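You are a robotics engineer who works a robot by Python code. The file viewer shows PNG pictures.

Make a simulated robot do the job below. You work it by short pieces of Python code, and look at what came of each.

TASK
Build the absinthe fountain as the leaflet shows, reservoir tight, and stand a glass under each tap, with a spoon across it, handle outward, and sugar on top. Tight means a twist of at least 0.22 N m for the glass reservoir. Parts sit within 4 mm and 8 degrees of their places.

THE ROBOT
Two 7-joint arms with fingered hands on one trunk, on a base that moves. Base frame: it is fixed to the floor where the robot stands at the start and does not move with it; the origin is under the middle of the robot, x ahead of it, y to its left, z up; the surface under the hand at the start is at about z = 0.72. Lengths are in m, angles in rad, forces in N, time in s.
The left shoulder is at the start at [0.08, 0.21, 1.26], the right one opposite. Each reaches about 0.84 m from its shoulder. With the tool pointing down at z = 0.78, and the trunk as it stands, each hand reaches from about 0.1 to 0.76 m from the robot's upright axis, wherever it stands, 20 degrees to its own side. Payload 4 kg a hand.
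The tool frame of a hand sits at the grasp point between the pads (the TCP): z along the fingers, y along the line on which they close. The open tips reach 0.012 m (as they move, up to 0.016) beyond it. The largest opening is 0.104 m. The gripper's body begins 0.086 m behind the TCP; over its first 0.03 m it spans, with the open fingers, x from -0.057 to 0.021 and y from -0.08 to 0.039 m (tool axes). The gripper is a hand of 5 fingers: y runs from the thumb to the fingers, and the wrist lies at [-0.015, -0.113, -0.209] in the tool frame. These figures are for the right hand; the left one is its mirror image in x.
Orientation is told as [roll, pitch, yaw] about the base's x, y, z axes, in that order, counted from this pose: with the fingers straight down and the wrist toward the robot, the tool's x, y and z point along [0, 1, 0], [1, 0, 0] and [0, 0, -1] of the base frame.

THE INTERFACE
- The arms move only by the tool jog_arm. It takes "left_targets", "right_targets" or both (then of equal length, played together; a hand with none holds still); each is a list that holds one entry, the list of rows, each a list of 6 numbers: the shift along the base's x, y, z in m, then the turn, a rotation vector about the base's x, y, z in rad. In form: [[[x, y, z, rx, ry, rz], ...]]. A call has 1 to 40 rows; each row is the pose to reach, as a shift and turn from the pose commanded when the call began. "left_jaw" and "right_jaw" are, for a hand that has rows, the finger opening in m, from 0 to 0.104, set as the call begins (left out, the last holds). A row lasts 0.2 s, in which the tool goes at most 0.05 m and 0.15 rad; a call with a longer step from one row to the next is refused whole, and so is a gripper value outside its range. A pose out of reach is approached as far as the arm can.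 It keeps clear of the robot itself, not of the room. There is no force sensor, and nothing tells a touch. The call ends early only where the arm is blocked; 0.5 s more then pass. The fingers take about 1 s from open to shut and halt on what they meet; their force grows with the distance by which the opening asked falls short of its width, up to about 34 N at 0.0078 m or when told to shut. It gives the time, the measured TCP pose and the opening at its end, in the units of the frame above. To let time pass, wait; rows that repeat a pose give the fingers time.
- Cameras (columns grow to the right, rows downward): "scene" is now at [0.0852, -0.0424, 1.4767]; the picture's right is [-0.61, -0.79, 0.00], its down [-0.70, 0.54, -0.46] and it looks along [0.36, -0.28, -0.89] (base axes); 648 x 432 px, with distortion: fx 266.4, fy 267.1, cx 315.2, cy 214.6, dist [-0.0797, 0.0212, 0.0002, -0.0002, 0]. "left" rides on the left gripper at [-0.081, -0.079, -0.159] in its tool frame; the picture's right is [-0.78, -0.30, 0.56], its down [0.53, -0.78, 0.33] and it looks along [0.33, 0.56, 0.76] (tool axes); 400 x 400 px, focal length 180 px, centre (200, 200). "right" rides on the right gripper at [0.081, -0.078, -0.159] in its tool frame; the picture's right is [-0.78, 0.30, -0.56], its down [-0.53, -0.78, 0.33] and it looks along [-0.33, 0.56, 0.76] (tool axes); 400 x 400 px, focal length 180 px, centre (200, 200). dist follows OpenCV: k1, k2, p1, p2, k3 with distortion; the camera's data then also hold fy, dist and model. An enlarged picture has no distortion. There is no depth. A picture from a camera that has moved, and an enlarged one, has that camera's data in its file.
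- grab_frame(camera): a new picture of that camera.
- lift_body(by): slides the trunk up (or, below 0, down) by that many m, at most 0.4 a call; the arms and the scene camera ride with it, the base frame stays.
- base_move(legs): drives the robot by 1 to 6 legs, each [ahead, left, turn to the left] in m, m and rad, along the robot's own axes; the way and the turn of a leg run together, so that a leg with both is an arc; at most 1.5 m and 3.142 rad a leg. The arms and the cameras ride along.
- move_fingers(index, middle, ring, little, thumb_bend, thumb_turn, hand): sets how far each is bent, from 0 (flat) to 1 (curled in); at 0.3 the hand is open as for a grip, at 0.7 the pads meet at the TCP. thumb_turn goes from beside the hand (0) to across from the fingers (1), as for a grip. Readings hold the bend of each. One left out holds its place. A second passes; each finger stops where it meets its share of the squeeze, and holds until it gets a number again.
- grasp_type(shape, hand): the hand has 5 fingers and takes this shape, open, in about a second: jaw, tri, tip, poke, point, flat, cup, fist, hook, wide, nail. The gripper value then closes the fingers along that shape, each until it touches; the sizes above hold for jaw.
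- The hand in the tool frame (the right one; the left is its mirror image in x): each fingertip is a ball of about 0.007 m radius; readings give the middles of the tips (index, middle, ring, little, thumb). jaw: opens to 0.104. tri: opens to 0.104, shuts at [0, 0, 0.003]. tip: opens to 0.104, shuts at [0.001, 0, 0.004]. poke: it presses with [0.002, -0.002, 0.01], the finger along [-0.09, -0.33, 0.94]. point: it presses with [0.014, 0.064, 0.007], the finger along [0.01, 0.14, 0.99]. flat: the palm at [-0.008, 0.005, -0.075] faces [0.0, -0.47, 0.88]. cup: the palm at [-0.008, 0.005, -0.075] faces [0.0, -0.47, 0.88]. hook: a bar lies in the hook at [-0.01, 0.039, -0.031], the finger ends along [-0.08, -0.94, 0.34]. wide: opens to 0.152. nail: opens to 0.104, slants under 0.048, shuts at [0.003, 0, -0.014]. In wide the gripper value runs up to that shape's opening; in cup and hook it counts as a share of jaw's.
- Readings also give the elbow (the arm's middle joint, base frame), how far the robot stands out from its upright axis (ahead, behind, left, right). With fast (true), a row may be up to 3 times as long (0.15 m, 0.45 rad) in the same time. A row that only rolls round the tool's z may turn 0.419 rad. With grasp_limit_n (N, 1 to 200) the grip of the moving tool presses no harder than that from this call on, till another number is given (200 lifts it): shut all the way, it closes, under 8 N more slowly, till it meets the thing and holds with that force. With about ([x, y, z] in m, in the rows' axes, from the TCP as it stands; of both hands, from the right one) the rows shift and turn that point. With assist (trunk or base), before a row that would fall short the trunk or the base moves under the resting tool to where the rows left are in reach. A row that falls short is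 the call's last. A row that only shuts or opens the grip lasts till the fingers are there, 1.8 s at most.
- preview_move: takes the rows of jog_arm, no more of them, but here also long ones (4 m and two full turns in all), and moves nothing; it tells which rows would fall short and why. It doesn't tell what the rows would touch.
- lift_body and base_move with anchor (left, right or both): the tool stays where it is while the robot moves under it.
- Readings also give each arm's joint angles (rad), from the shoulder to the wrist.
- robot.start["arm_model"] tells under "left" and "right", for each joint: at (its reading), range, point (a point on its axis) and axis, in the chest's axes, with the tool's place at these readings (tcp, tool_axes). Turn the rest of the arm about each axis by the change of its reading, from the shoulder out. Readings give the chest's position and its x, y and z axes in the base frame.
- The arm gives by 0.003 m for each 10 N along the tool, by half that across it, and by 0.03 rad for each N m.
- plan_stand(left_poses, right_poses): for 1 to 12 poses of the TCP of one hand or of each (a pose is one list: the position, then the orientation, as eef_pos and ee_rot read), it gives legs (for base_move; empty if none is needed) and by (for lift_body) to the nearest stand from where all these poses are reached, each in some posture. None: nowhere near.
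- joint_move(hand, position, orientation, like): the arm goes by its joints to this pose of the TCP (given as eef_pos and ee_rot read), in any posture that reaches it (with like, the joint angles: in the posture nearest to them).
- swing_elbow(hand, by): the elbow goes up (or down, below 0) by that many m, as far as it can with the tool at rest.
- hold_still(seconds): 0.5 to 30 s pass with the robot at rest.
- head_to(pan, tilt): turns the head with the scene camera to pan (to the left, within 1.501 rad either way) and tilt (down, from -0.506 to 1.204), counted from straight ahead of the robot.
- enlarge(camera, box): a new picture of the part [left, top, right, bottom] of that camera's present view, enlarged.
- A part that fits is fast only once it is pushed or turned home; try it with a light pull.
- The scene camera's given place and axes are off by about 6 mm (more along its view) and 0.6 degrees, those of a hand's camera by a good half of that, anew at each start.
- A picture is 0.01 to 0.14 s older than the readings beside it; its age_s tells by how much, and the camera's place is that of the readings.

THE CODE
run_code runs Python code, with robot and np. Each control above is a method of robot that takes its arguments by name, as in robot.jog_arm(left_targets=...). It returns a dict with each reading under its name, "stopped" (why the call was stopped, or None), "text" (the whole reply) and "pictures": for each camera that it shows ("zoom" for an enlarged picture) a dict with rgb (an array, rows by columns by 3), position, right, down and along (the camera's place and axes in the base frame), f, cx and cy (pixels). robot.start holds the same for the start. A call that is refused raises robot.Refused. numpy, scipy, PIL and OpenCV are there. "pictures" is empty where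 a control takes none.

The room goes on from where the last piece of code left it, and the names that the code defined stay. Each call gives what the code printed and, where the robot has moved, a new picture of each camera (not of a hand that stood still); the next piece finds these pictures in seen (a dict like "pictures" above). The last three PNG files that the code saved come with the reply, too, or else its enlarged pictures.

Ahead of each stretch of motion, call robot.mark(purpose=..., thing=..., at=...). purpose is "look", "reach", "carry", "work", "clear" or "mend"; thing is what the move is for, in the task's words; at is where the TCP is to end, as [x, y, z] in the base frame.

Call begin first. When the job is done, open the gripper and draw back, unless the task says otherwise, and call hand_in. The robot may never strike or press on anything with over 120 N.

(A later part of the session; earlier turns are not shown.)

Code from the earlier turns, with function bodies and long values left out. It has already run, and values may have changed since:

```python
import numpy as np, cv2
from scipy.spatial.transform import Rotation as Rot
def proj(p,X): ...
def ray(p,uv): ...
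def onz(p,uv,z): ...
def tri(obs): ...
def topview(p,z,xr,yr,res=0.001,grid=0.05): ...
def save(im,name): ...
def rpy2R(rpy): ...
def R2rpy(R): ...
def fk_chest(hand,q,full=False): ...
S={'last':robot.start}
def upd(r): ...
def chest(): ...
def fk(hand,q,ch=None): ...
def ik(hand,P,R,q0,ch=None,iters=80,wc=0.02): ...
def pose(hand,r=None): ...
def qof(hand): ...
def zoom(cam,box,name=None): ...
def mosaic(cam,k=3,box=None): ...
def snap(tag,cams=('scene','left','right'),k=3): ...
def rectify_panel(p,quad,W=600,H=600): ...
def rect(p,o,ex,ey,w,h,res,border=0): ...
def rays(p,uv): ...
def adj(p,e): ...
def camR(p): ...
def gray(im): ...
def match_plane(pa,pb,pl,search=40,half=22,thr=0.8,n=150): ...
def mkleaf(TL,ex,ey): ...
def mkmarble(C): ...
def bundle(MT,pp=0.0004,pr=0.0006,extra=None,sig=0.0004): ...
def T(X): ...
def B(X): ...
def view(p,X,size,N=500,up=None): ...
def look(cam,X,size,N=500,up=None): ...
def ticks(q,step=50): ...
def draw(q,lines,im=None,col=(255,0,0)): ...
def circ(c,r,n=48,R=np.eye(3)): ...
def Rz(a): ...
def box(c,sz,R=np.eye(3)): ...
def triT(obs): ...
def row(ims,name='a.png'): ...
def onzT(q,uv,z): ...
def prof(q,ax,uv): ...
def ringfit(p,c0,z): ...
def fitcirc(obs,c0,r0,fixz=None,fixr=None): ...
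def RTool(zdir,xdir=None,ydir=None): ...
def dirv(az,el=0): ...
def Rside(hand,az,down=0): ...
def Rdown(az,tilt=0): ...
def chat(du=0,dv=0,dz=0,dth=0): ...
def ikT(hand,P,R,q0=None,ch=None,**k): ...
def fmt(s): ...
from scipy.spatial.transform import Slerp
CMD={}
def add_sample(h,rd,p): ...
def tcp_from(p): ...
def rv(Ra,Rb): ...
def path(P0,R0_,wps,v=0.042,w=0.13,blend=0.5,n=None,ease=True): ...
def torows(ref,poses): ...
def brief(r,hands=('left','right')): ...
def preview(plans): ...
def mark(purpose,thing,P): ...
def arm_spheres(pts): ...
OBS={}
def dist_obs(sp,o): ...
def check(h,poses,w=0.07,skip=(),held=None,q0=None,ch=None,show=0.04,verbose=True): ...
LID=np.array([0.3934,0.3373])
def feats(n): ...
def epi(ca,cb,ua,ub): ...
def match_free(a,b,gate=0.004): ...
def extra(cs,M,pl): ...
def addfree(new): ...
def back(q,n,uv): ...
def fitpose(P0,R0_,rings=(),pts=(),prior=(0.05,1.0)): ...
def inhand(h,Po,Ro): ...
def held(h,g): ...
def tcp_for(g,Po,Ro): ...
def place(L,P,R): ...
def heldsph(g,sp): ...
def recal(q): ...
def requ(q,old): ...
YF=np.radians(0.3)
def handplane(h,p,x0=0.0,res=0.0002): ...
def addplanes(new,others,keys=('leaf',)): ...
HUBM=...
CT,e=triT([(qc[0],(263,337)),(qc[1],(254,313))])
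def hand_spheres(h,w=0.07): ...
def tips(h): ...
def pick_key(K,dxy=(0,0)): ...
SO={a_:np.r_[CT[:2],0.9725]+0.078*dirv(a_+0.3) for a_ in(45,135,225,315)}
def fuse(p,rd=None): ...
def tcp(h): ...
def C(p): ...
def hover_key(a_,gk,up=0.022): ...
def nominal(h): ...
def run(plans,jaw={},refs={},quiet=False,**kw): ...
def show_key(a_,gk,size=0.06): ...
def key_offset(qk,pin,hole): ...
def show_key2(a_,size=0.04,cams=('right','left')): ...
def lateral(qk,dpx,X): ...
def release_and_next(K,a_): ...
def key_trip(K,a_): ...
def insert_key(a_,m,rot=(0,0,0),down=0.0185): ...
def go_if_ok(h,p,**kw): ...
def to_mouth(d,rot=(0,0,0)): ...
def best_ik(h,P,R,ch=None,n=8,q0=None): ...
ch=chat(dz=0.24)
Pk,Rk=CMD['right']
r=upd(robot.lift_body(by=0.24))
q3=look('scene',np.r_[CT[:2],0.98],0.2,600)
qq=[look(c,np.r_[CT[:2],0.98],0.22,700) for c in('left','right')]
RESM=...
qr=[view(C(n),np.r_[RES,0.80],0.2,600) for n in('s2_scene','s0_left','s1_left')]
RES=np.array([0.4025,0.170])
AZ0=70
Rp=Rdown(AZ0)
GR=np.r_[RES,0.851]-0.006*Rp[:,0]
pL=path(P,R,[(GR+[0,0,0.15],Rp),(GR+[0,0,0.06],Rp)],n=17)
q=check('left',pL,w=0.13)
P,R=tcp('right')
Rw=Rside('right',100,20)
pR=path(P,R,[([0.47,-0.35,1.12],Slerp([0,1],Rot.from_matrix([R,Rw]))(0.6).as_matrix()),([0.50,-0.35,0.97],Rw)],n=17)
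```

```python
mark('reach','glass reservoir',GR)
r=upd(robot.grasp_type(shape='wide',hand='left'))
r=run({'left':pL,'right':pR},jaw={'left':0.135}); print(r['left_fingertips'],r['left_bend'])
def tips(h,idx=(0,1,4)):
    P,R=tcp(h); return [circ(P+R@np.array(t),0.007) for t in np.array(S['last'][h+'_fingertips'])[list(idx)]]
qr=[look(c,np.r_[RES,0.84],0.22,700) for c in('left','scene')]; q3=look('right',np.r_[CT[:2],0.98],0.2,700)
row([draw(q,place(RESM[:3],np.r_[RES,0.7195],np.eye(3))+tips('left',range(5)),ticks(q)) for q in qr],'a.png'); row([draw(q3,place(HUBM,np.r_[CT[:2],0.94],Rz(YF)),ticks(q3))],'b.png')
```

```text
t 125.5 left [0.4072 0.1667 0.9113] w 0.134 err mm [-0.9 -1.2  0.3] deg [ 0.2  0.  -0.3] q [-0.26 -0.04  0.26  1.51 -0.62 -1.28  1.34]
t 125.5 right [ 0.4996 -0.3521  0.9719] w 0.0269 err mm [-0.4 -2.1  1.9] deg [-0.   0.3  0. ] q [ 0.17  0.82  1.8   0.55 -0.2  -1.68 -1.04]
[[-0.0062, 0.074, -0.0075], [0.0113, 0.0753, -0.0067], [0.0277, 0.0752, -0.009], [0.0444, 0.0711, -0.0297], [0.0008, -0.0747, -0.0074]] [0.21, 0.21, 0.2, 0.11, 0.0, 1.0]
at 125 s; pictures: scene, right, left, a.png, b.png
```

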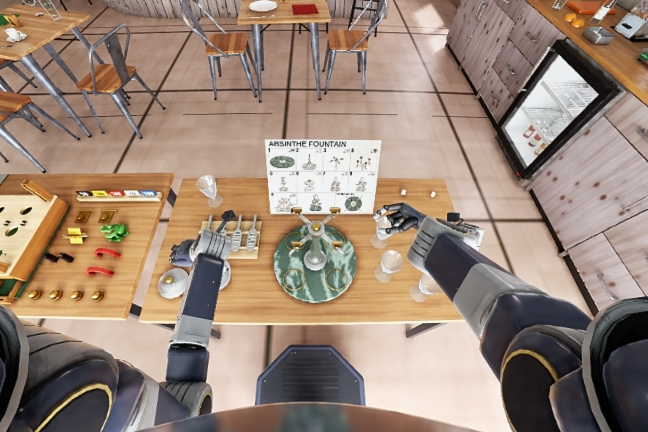

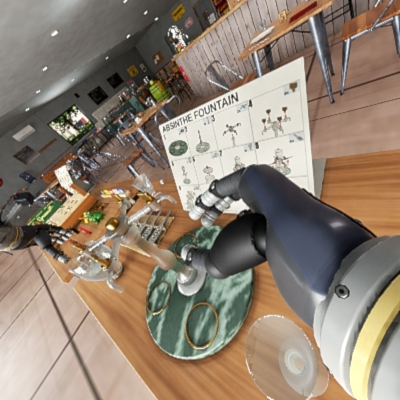

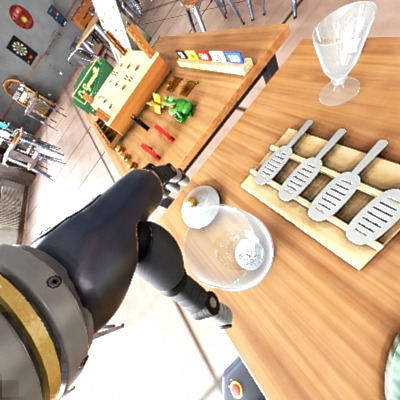

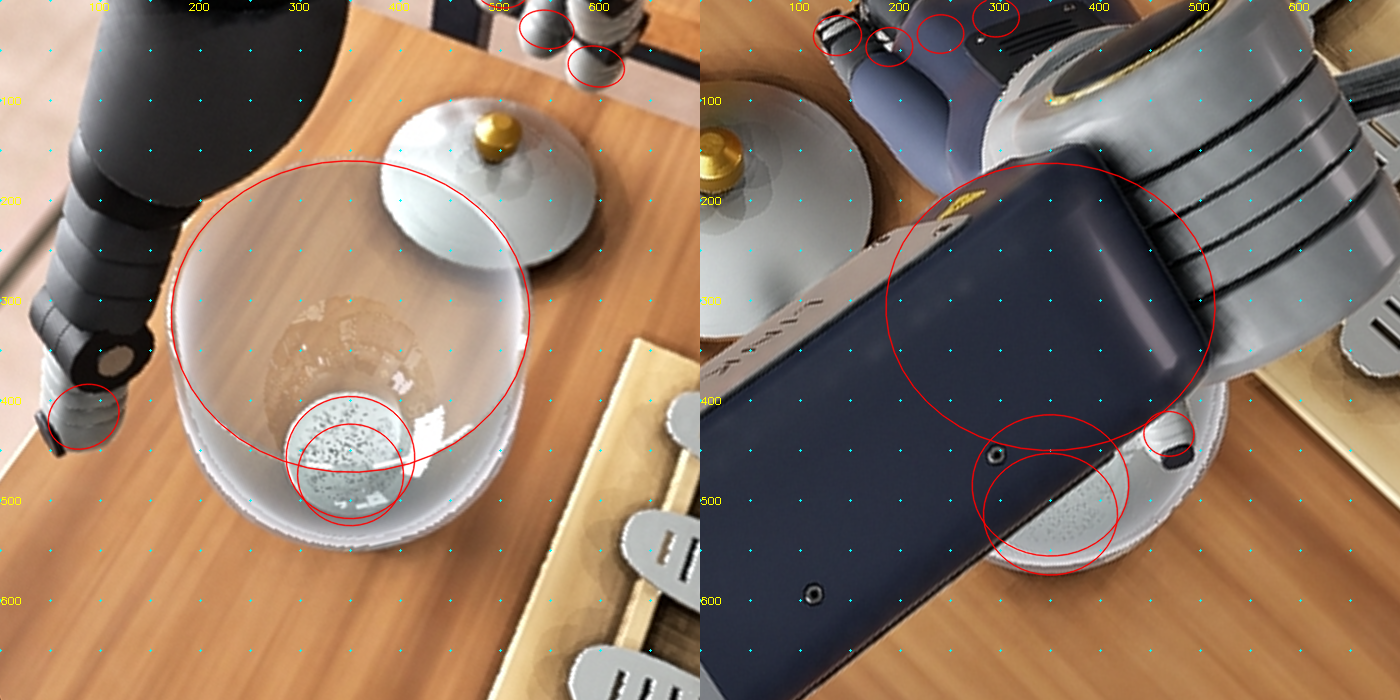

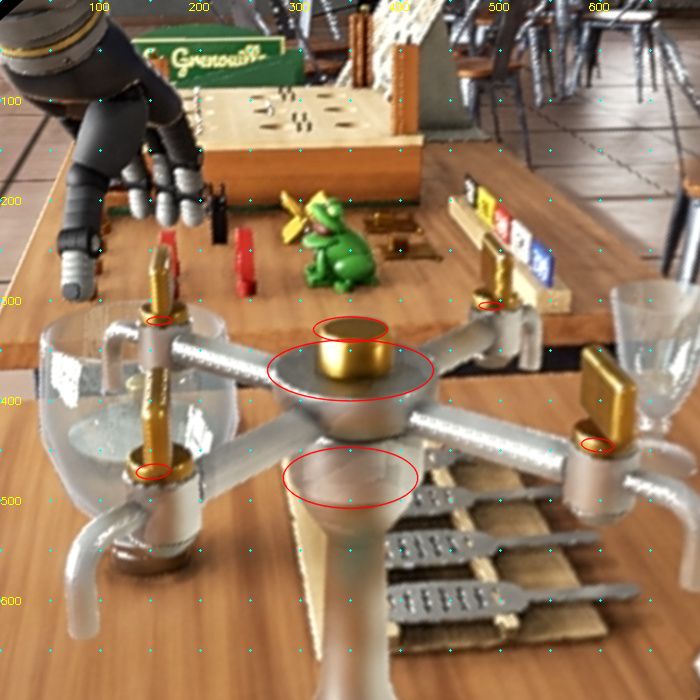

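```python
GR=np.r_[RES,0.848]-0.005*Rp[:,0]
P,R=tcp('left'); r=run({'left':path(P,R,[(GR+[0,0,0.03],Rp),(GR,Rp)],v=0.025)})
qr=[look(c,np.r_[RES,0.85],0.19,700) for c in('left','right')]; row([draw(q,place(RESM[:1],np.r_[RES,0.7195],np.eye(3))+tips('left',range(5)),ticks(q)) for q in qr],'a.png')
```

```text
t 126.6 left [0.4077 0.1697 0.8479] w 0.134 err mm [ 0.5  1.4 -0.1] deg [0.2 0.1 0.2] q [-0.24  0.    0.26  1.26 -0.68 -1.11  1.47]
at 127 s; pictures: scene, left, a.png
```

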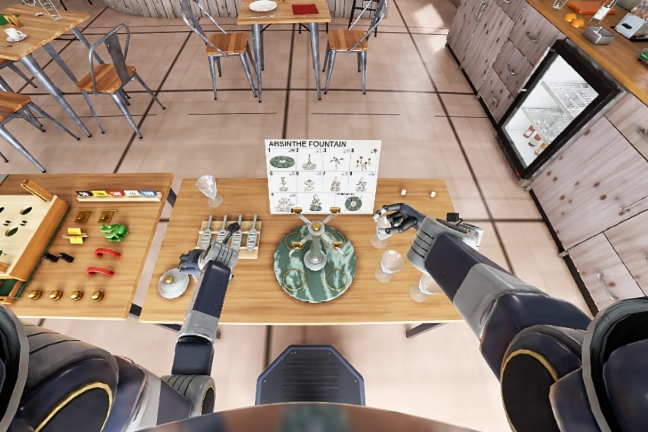

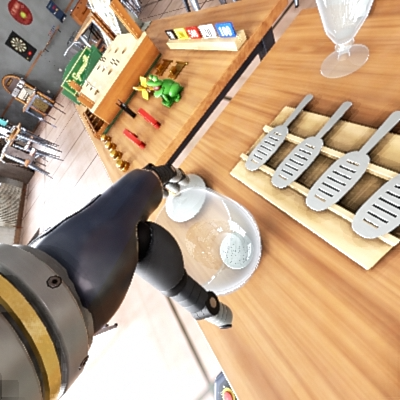

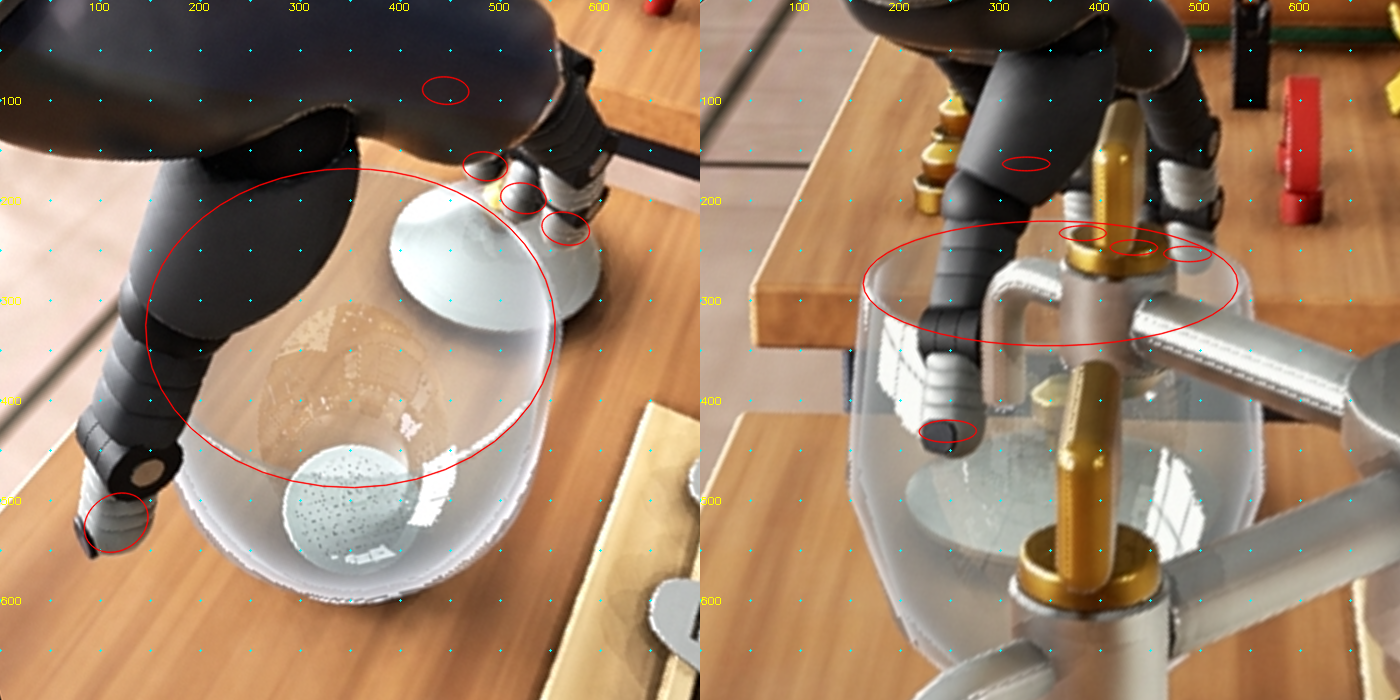

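```python
P,R=tcp('left'); r=run({'left':[(GR,Rp)]},jaw={'left':0.12},quiet=True)
Pk,Rk=CMD['left']; r=run({'left':[(Pk,Rk)]},refs={'left':(Pk,Rk)},jaw={'left':0.0},grasp_limit_n=14); print(r['left_fingertips'],r['left_bend'])
gres=inhand('left',np.r_[RES,0.7195],np.eye(3))
mark('carry','glass reservoir',np.r_[CT[:2],1.11])
Pk,Rk=CMD['left']; r=run({'left':path(Pk,Rk,[(Pk+[0,0,0.04],None)],v=0.02)},refs={'left':(Pk,Rk)}); print(r['left_fingertips'],r['left_bend'])
Po,Ro=held('left',gres)
qr=[look(c,Po+[0,0,0.08],0.21,600) for c in('left','right','scene')]; row([draw(q,place(RESM[:3],Po,Ro),ticks(q)) for q in qr],'a.png')
```

```text
t 128.8 left [0.4063 0.1683 0.8487] w 0.0986 err mm [-0.9  0.   0.7] deg [-0.4  0.1  0.2] q [-0.24 -0.    0.26  1.27 -0.67 -1.11  1.46]
[[-0.0062, 0.0596, 0.0007], [0.0109, 0.0579, 0.0042], [0.0282, 0.0552, 0.0003], [0.0421, 0.0515, -0.0167], [0.0004, -0.0581, 0.0012]] [0.31, 0.31, 0.33, 0.35, 0.36, 0.97]
t 130.0 left [0.4083 0.1671 0.8876] w 0.0999 err mm [ 1.1 -1.1 -0.4] deg [-0.3  0.1  0.2] q [-0.24 -0.02  0.26  1.42 -0.63 -1.22  1.38]
[[-0.0058, 0.0612, 0.0008], [0.0113, 0.0592, 0.0045], [0.0282, 0.0552, 0.0003], [0.0421, 0.0515, -0.0167], [0.001, -0.0566, 0.0021]] [0.31, 0.3, 0.33, 0.35, 0.37, 0.97]
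at 130 s; pictures: scene, left, a.png
```

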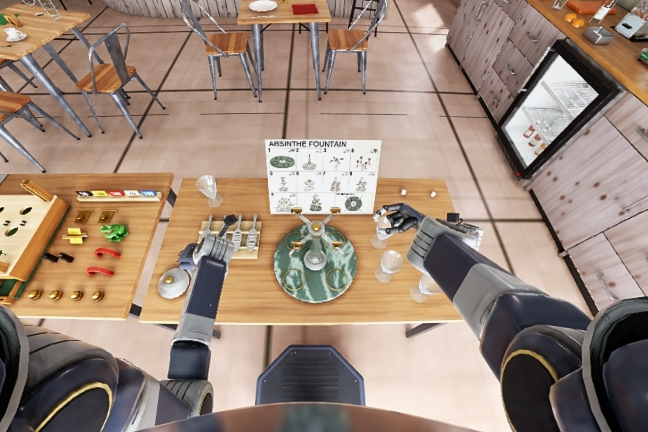

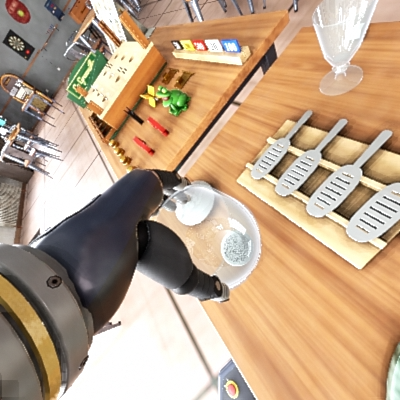

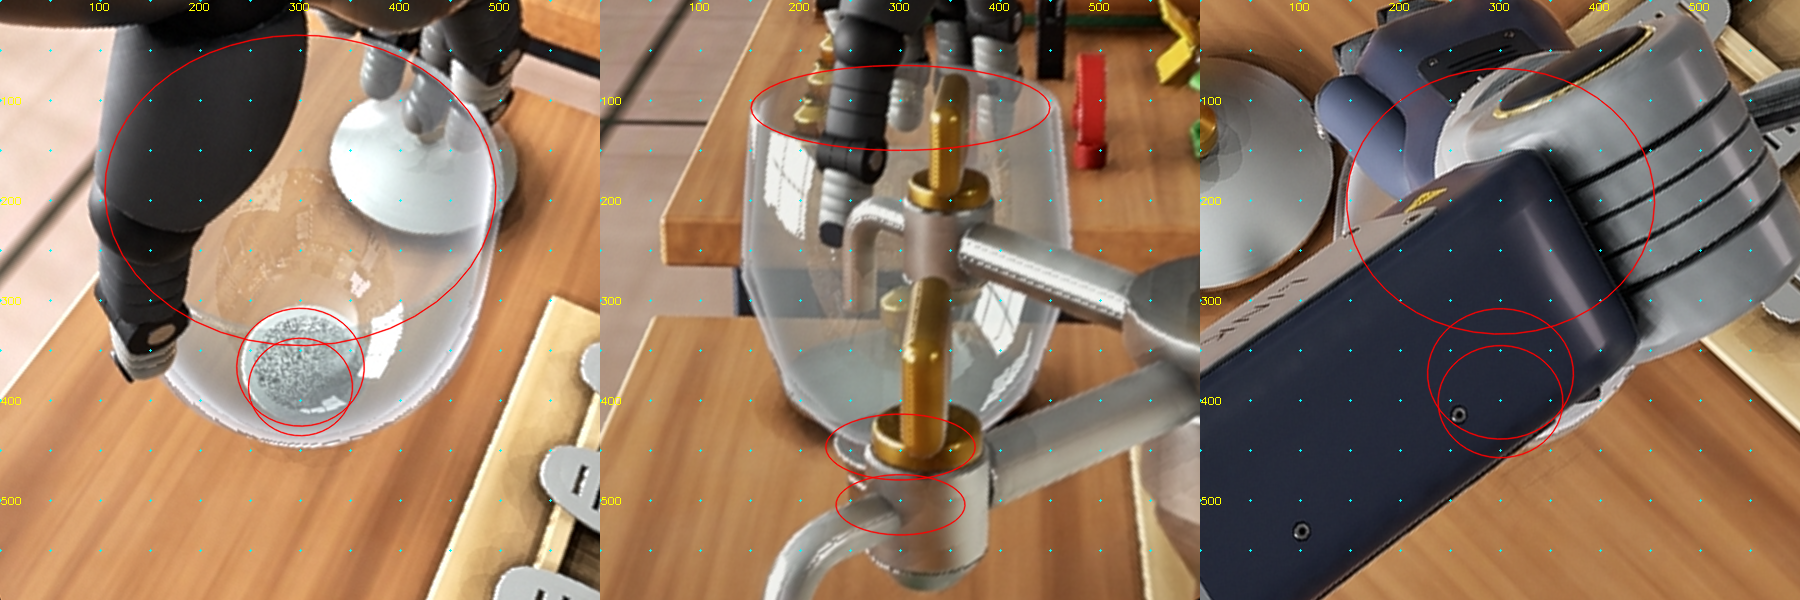

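```python
del OBS['res']
hr=heldsph(gres,[[0,0,0.018,0.029],[0,0,0.07,0.053],[0,0,0.11,0.06]])
P,R=tcp('left'); w1=tcp_for(gres,np.array([0.43,0.09,1.0]),np.eye(3)); w2=tcp_for(gres,np.r_[CT[:2],1.03]+[-0.005,0.03,0],np.eye(3)); w3=tcp_for(gres,np.r_[CT[:2],1.015],np.eye(3)); w4=tcp_for(gres,np.r_[CT[:2],0.998],np.eye(3))
pL=path(P,R,[w1,w2,w3,w4],v=0.034,blend=0.4); check('left',pL,w=0.1,held=hr); preview({'left':pL})
```

```text
left 18 rows; ik err 0.000 max dq 0.24 marg 0.12 | end q=[-1.28  1.19  1.3   1.08 -1.75 -1.56  1.48] ep=0.000 er=0.00 marg=0.45 elbow=[ 0.14 -0.21  1.31] wrist=[ 0.44 -0.27  1.34]
   near: ['hub/held -0mm r17 s0', 'arm45/held 12mm r17 s0', 'arm135/held 12mm r17 s0', 'arm225/held 12mm r17 s0', 'arm315/held 12mm r17 s0', 'column/held 26mm r17 s0', 'key135/held 31mm r13 s0', 'table/held 35mm r0 s0']
18 rows: every row is in reach
left fingertips at the last pose, as now bent (base frame): [[0.42, -0.316, 1.127], [0.407, -0.306, 1.123], [0.393, -0.296, 1.126], [0.38, -0.289, 1.143], [0.333, -0.396, 1.125]]
at 130 s; pictures: scene
```

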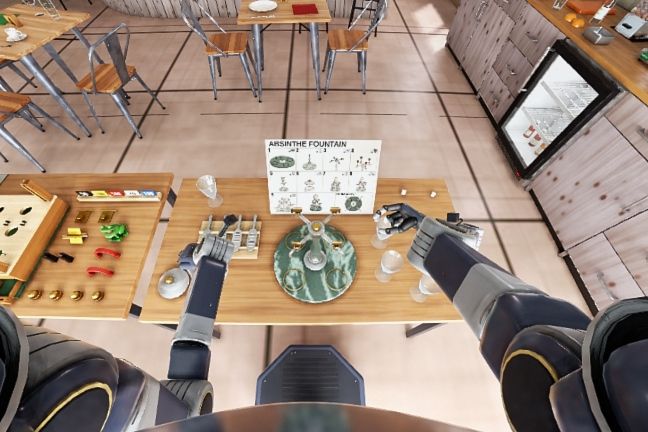

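```python
r=run({'left':pL}); print(r['left_fingertips'],T(r['left_elbow']))
Po,Ro=held('left',gres); print(Po)
HM=place(HUBM[:2],np.r_[CT[:2],0.94],Rz(YF))
qr=[look(c,Po+[0,0,0.06],0.22,600) for c in('left','right','scene')]; row([draw(q,place(RESM[:3],Po,Ro)+HM,ticks(q)) for q in qr],'a.png')
qf=[look(c,np.r_[CT[:2],0.995],0.08,600) for c in('left','right','scene')]; row([ticks(q) for q in qf],'b.png')
```

```text
t 134.0 left [ 0.4869 -0.1683  1.1278] w 0.0996 err mm [-1.5 -1.1  0.6] deg [ 0.1  0.1 -0.1] q [-1.14  0.96  0.78  1.11 -1.31 -1.83  1.48]
[[-0.006, 0.06, 0.0014], [0.0109, 0.0572, 0.0037], [0.0275, 0.0562, -0.0013], [0.0421, 0.0515, -0.0167], [0.001, -0.0566, 0.0021]] [ 0.1644 -0.1565  1.244 ]
[ 0.4827 -0.1664  0.9986]
at 134 s; pictures: scene, left, a.png, b.png
```

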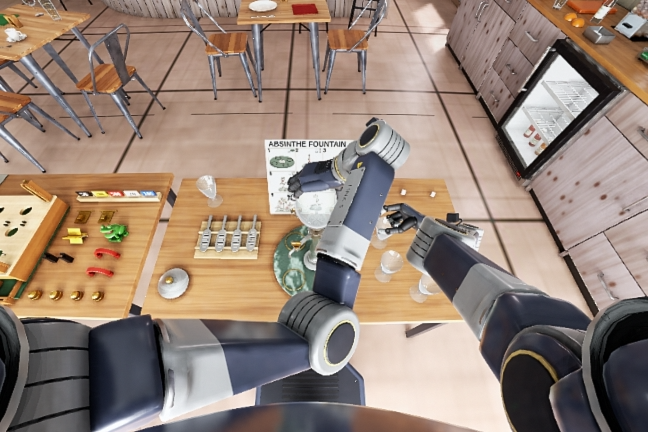

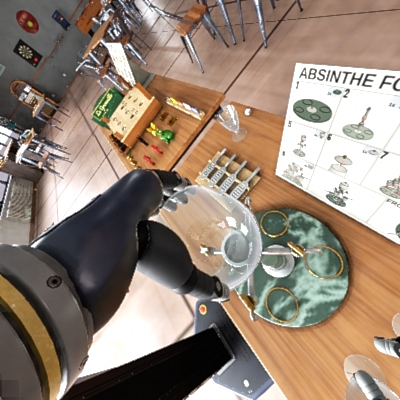

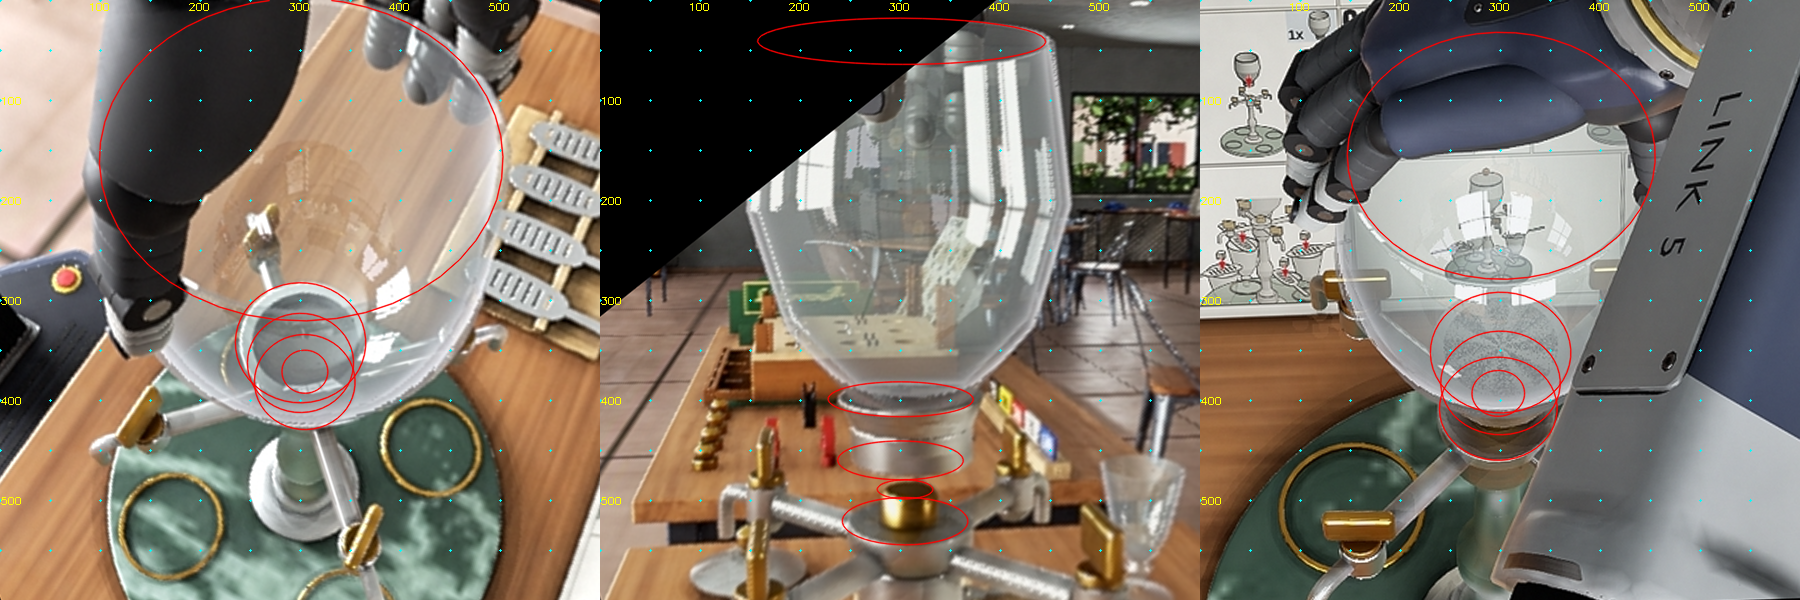

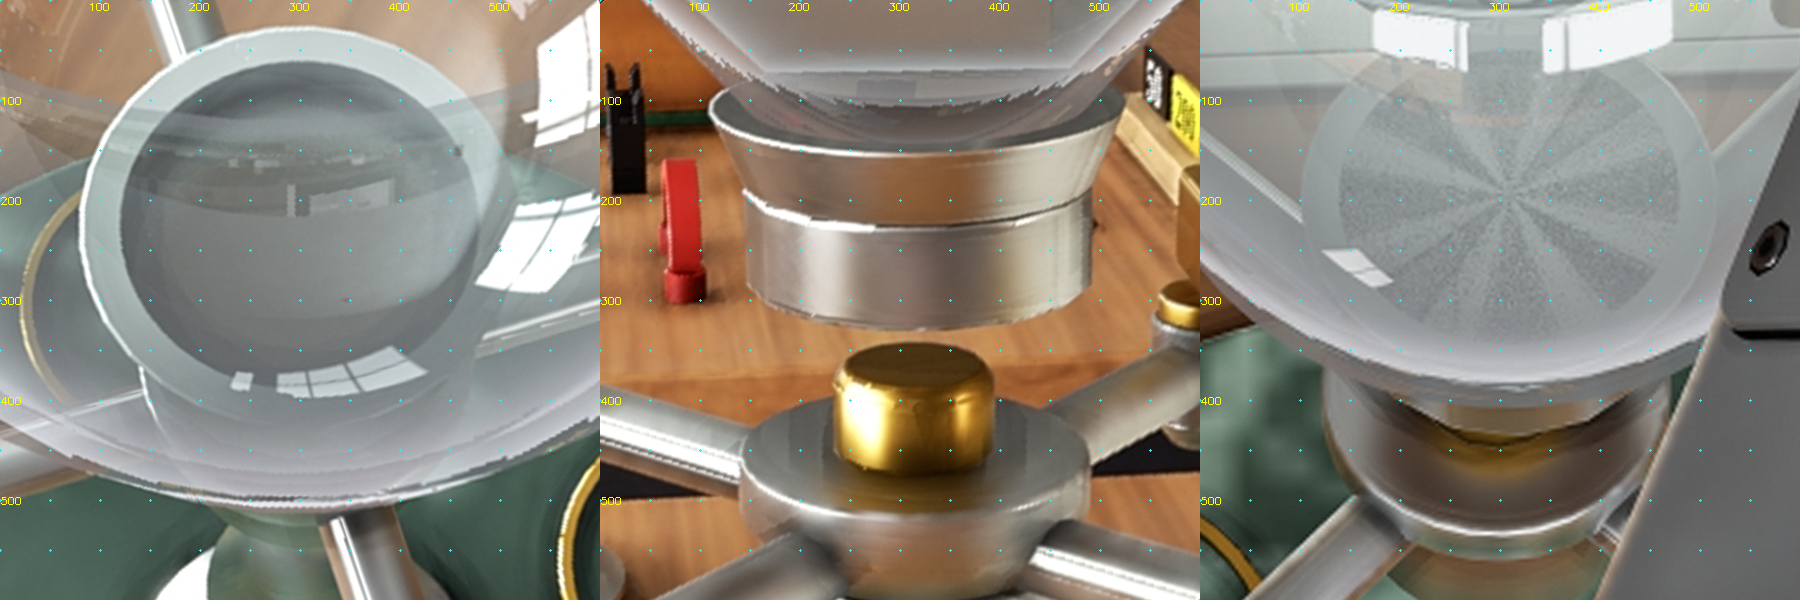

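```python
m=lateral(qf[1:],[-5,-12],np.r_[CT[:2],0.99])
Pk,Rk=CMD['left']; r=run({'left':path(Pk,Rk,[(Pk+np.r_[m,-0.005],None),(Pk+np.r_[m,-0.015],None)],n=5,blend=0.2)},refs={'left':(Pk,Rk)})
def show_res(cams=('right','scene'),size=0.08,name='b.png'):
    qf=[look(c,np.r_[CT[:2],0.985],size,600) for c in cams]; row([ticks(q) for q in qf],name); return qf
qf=show_res()
```

```text
lateral mm [-0.4662  1.6264] cond 1.1
t 135.2 left [ 0.4868 -0.166   1.1119] w 0.0996 err mm [-1.2 -0.4 -0.3] deg [ 0.1  0.1 -0.1] q [-1.14  0.93  0.79  1.1  -1.29 -1.8   1.5 ]
at 135 s; pictures: scene, left, b.png
```

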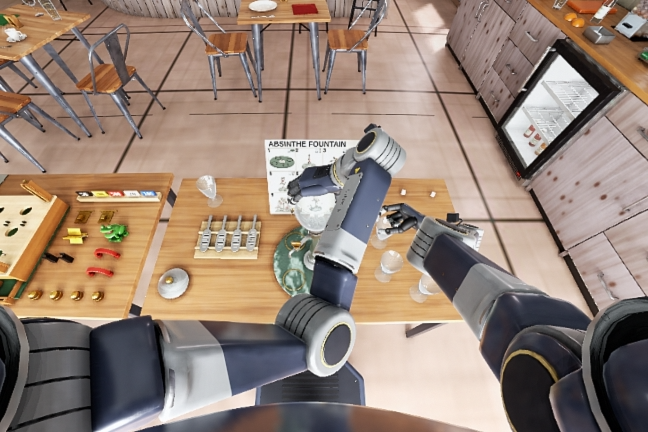

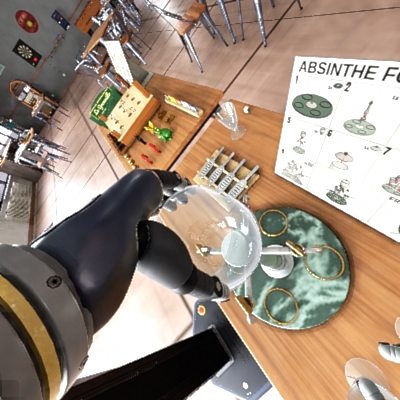

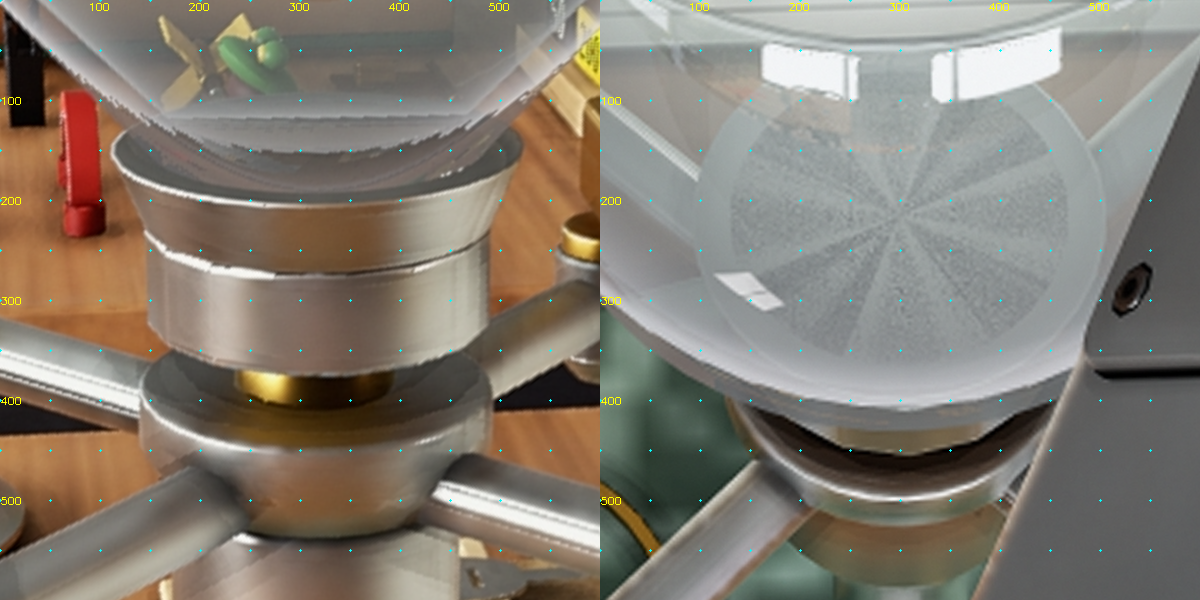

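```python
mark('work','glass reservoir',tcp('left')[0]+[0,0,-0.01])
Pk,Rk=CMD['left']; r=run({'left':path(Pk,Rk,[(Pk+[-0.0003,0,-0.007],None)],n=3)},refs={'left':(Pk,Rk)}); print(r['left_fingertips'])
qf=show_res()
```

```text
t 136.0 left [ 0.4882 -0.1676  1.1085] w 0.0996 err mm [ 0.5 -2.   3.3] deg [ 0.2 -0.2  0. ] q [-1.14  0.92  0.79  1.09 -1.28 -1.8   1.51]
[[-0.006, 0.06, 0.0014], [0.0109, 0.0572, 0.0037], [0.0275, 0.0562, -0.0013], [0.0421, 0.0515, -0.0167], [0.001, -0.0566, 0.0021]]
at 136 s; pictures: scene, left, b.png
```

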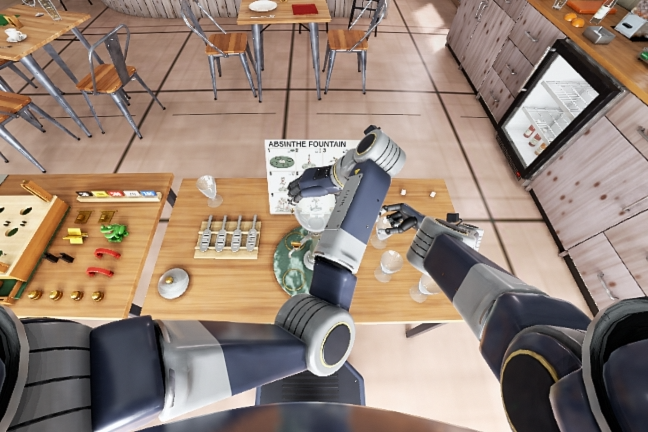

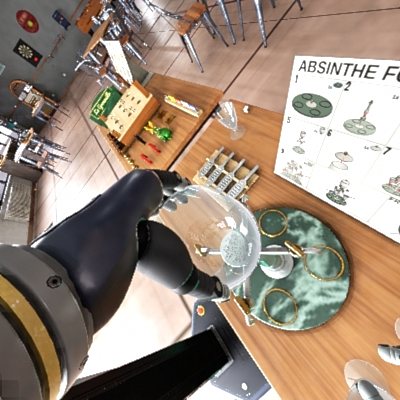

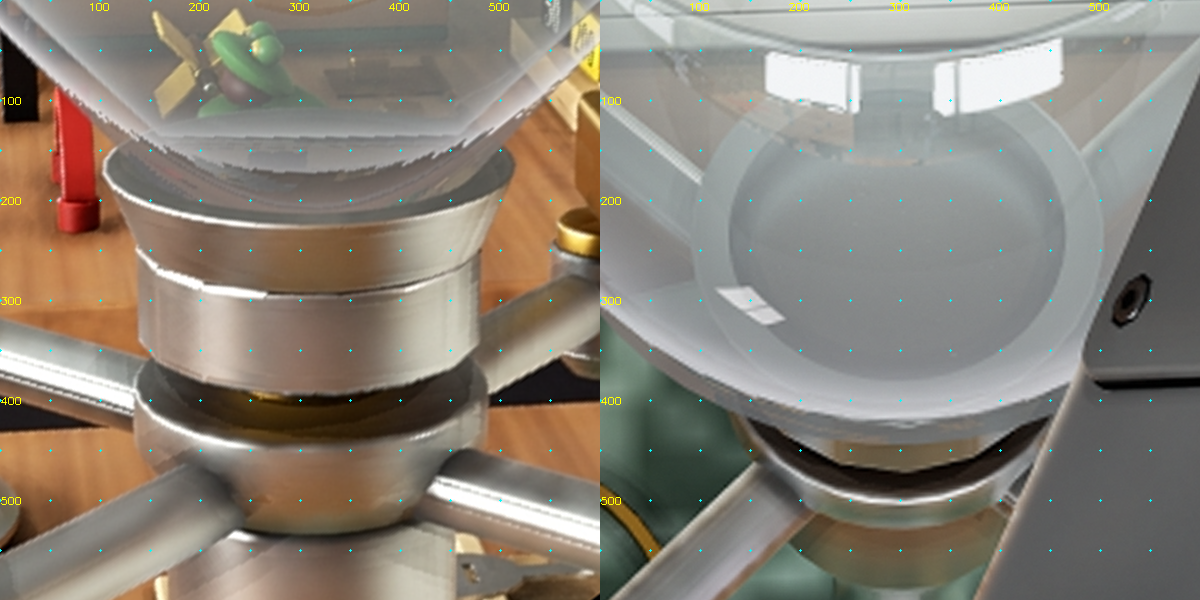

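```python
OFF=np.array([0.0055,0.001,0.0])
def turn_rows(deg,dz=0,dxy=(0,0),step=0.13,pre=0):
    Pk,Rk=CMD['left']; ax=Pk+Rk@OFF; n=int(np.ceil(abs(np.radians(deg))/step))+1
    t=np.arange(1,n+1)/n; s=np.clip((t-0.5/n*(1-np.abs(2*t-1))*0)*1,0,1)
    w=np.ones(n); w[0]=w[-1]=0.5; s=np.cumsum(w)/w.sum(); out=[]
    for i,x in enumerate(s):
        Q=Rz(np.radians(deg)*x); out.append((ax+Q@(Pk-ax)+np.array([dxy[0],dxy[1],0])*min(1,(i+1)/3)+[0,0,dz*x+pre],Q@Rk))
    return out
def turn(deg,**k):
    lim=k.pop('lim',None); p=turn_rows(deg,**k); ref=CMD['left']
    pv=robot.preview_move(left_targets=[torows(ref,p)])['text']
    if not pv.startswith('every row'): print(pv); return None
    return run({'left':p},refs={'left':ref},**({'grasp_limit_n':lim} if lim else {}))
r=turn(-60,dz=-0.0007,pre=0.002,lim=6); print(r['left_fingertips'])
qf=show_res()
```

```text
t 138.3 left [ 0.4812 -0.1698  1.1085] w 0.0971 err mm [-1.6 -1.4  1.9] deg [ 0.1 -0.5  0. ] q [-1.26  0.58  0.79  1.62 -0.76 -1.44  0.48]
[[-0.006, 0.0612, 0.0012], [0.0109, 0.0572, 0.0037], [0.0272, 0.0547, -0.0003], [0.0421, 0.0515, -0.0167], [0.0005, -0.0596, 0.0013]]
at 138 s; pictures: scene, left, b.png
```

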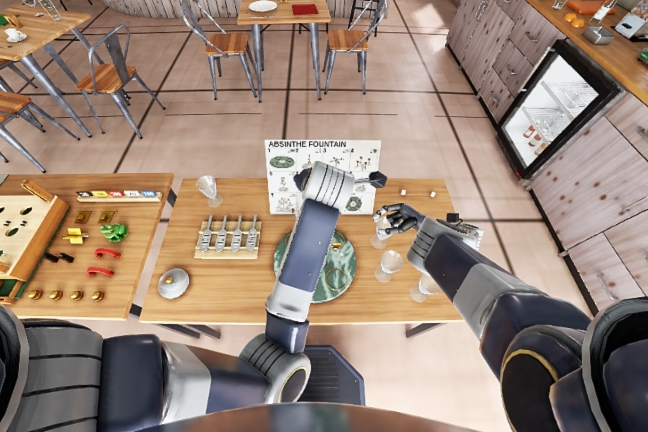

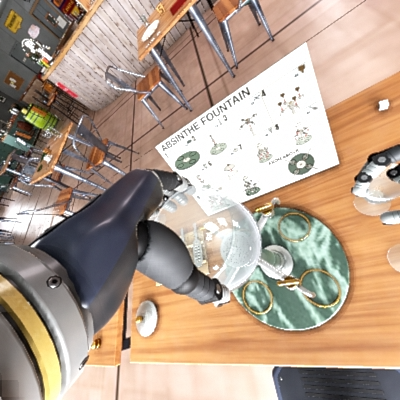

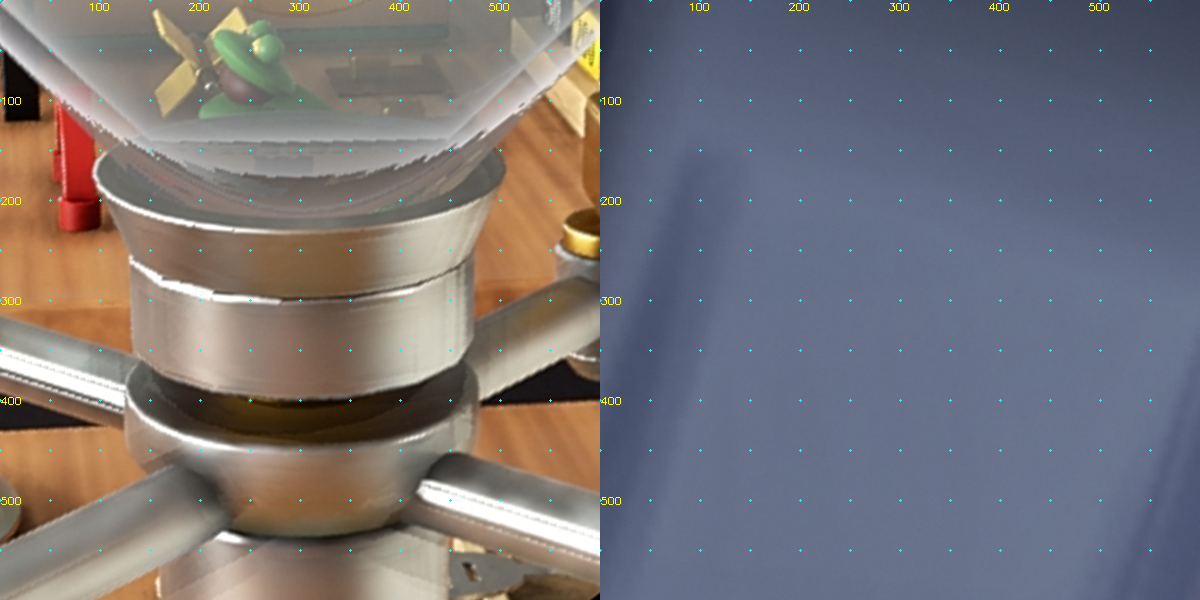

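```python
def axis_now():
    P,R=tcp('left'); return P+R@OFF
r=turn(-70,dz=-0.0008,dxy=(0.0015,0)); print(axis_now(),T(r['left_elbow']))
qf=show_res()
```

```text
t 140.9 left [ 0.4773 -0.1655  1.1078] w 0.109 err mm [-1.8 -0.8  2. ] deg [-0.5 -0.1 -0.2] q [-0.86  0.58  0.74  1.61  0.12 -1.64 -0.89]
[ 0.4825 -0.1637  1.1078] [ 0.1695 -0.0654  1.1718]
at 141 s; pictures: scene, left, b.png
```

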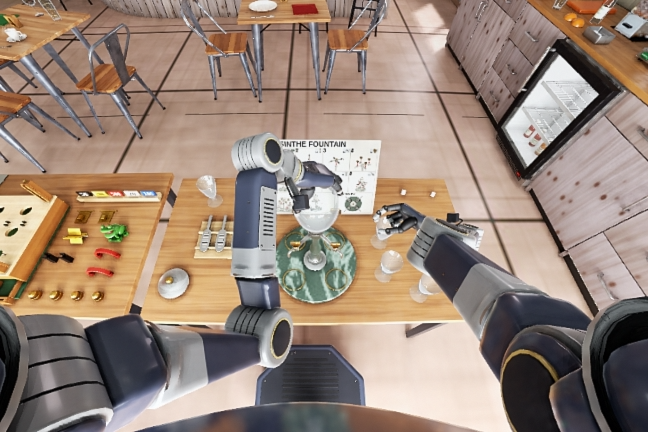

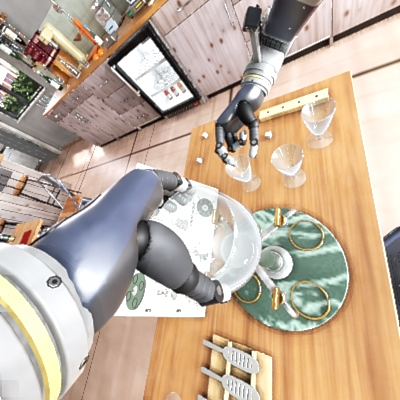

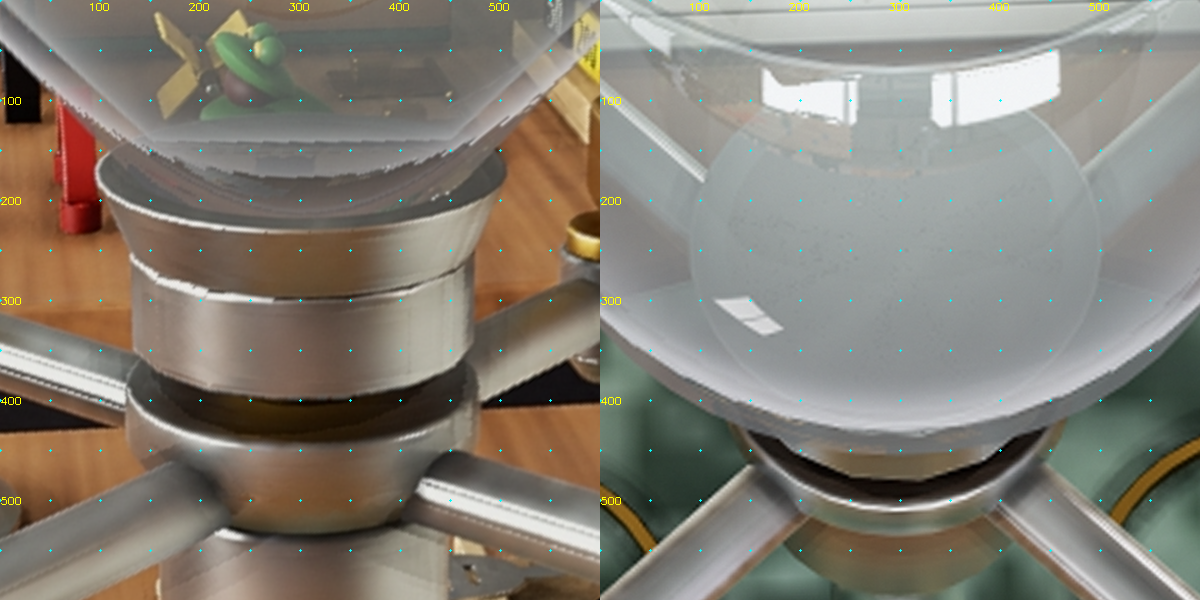

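```python
print(r['left_fingertips'],r['left_bend'],r['left_width'])
qr=[look(c,np.r_[CT[:2],1.09],0.2,700) for c in('left','scene')]; row([draw(q,place(RESM[:1],np.r_[CT[:2],0.981],np.eye(3))+tips('left',range(5)),ticks(q)) for q in qr],'a.png')
```

```text
[[-0.006, 0.0612, 0.0012], [0.0108, 0.0573, 0.0038], [0.0272, 0.0547, -0.0003], [0.0421, 0.0515, -0.0167], [-0.0009, -0.0578, 0.0006]] [0.3, 0.32, 0.34, 0.35, 0.38, 0.97] 0.109
at 141 s; pictures: a.png
```

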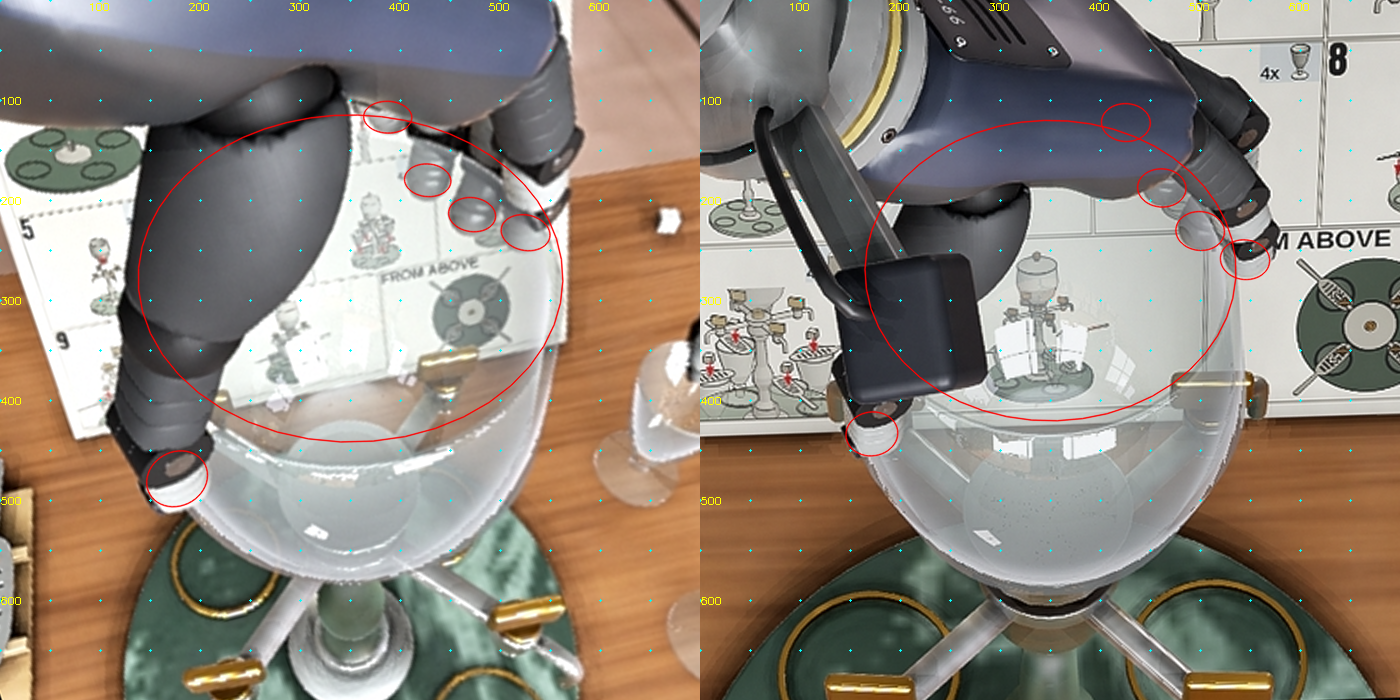

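```python
def footpics():
    return look('right',np.r_[CT[:2],0.988],0.06,700),look('scene',np.r_[CT[:2],0.988],0.07,700)
A0=footpics()
r=turn(-10); print(axis_now(),r['left_fingertips'])
A1=footpics()
save(np.vstack([np.hstack([ticks(A0[0])[100:600],ticks(A1[0])[100:600]]),np.hstack([ticks(A0[1])[400:],ticks(A1[1])[400:]])]),'a.png')
```

```text
t 141.7 left [ 0.4771 -0.1655  1.1076] w 0.099 err mm [-1.7 -1.8  1.9] deg [-0.4 -0.1  0.1] q [-0.79  0.62  0.71  1.55  0.18 -1.72 -1.04]
[ 0.4826 -0.1646  1.1076] [[-0.006, 0.0612, 0.0012], [0.0108, 0.0573, 0.0038], [0.0283, 0.055, -0.0003], [0.0421, 0.0515, -0.0167], [0.0008, -0.0601, 0.001]]
at 142 s; pictures: scene, left, a.png
```

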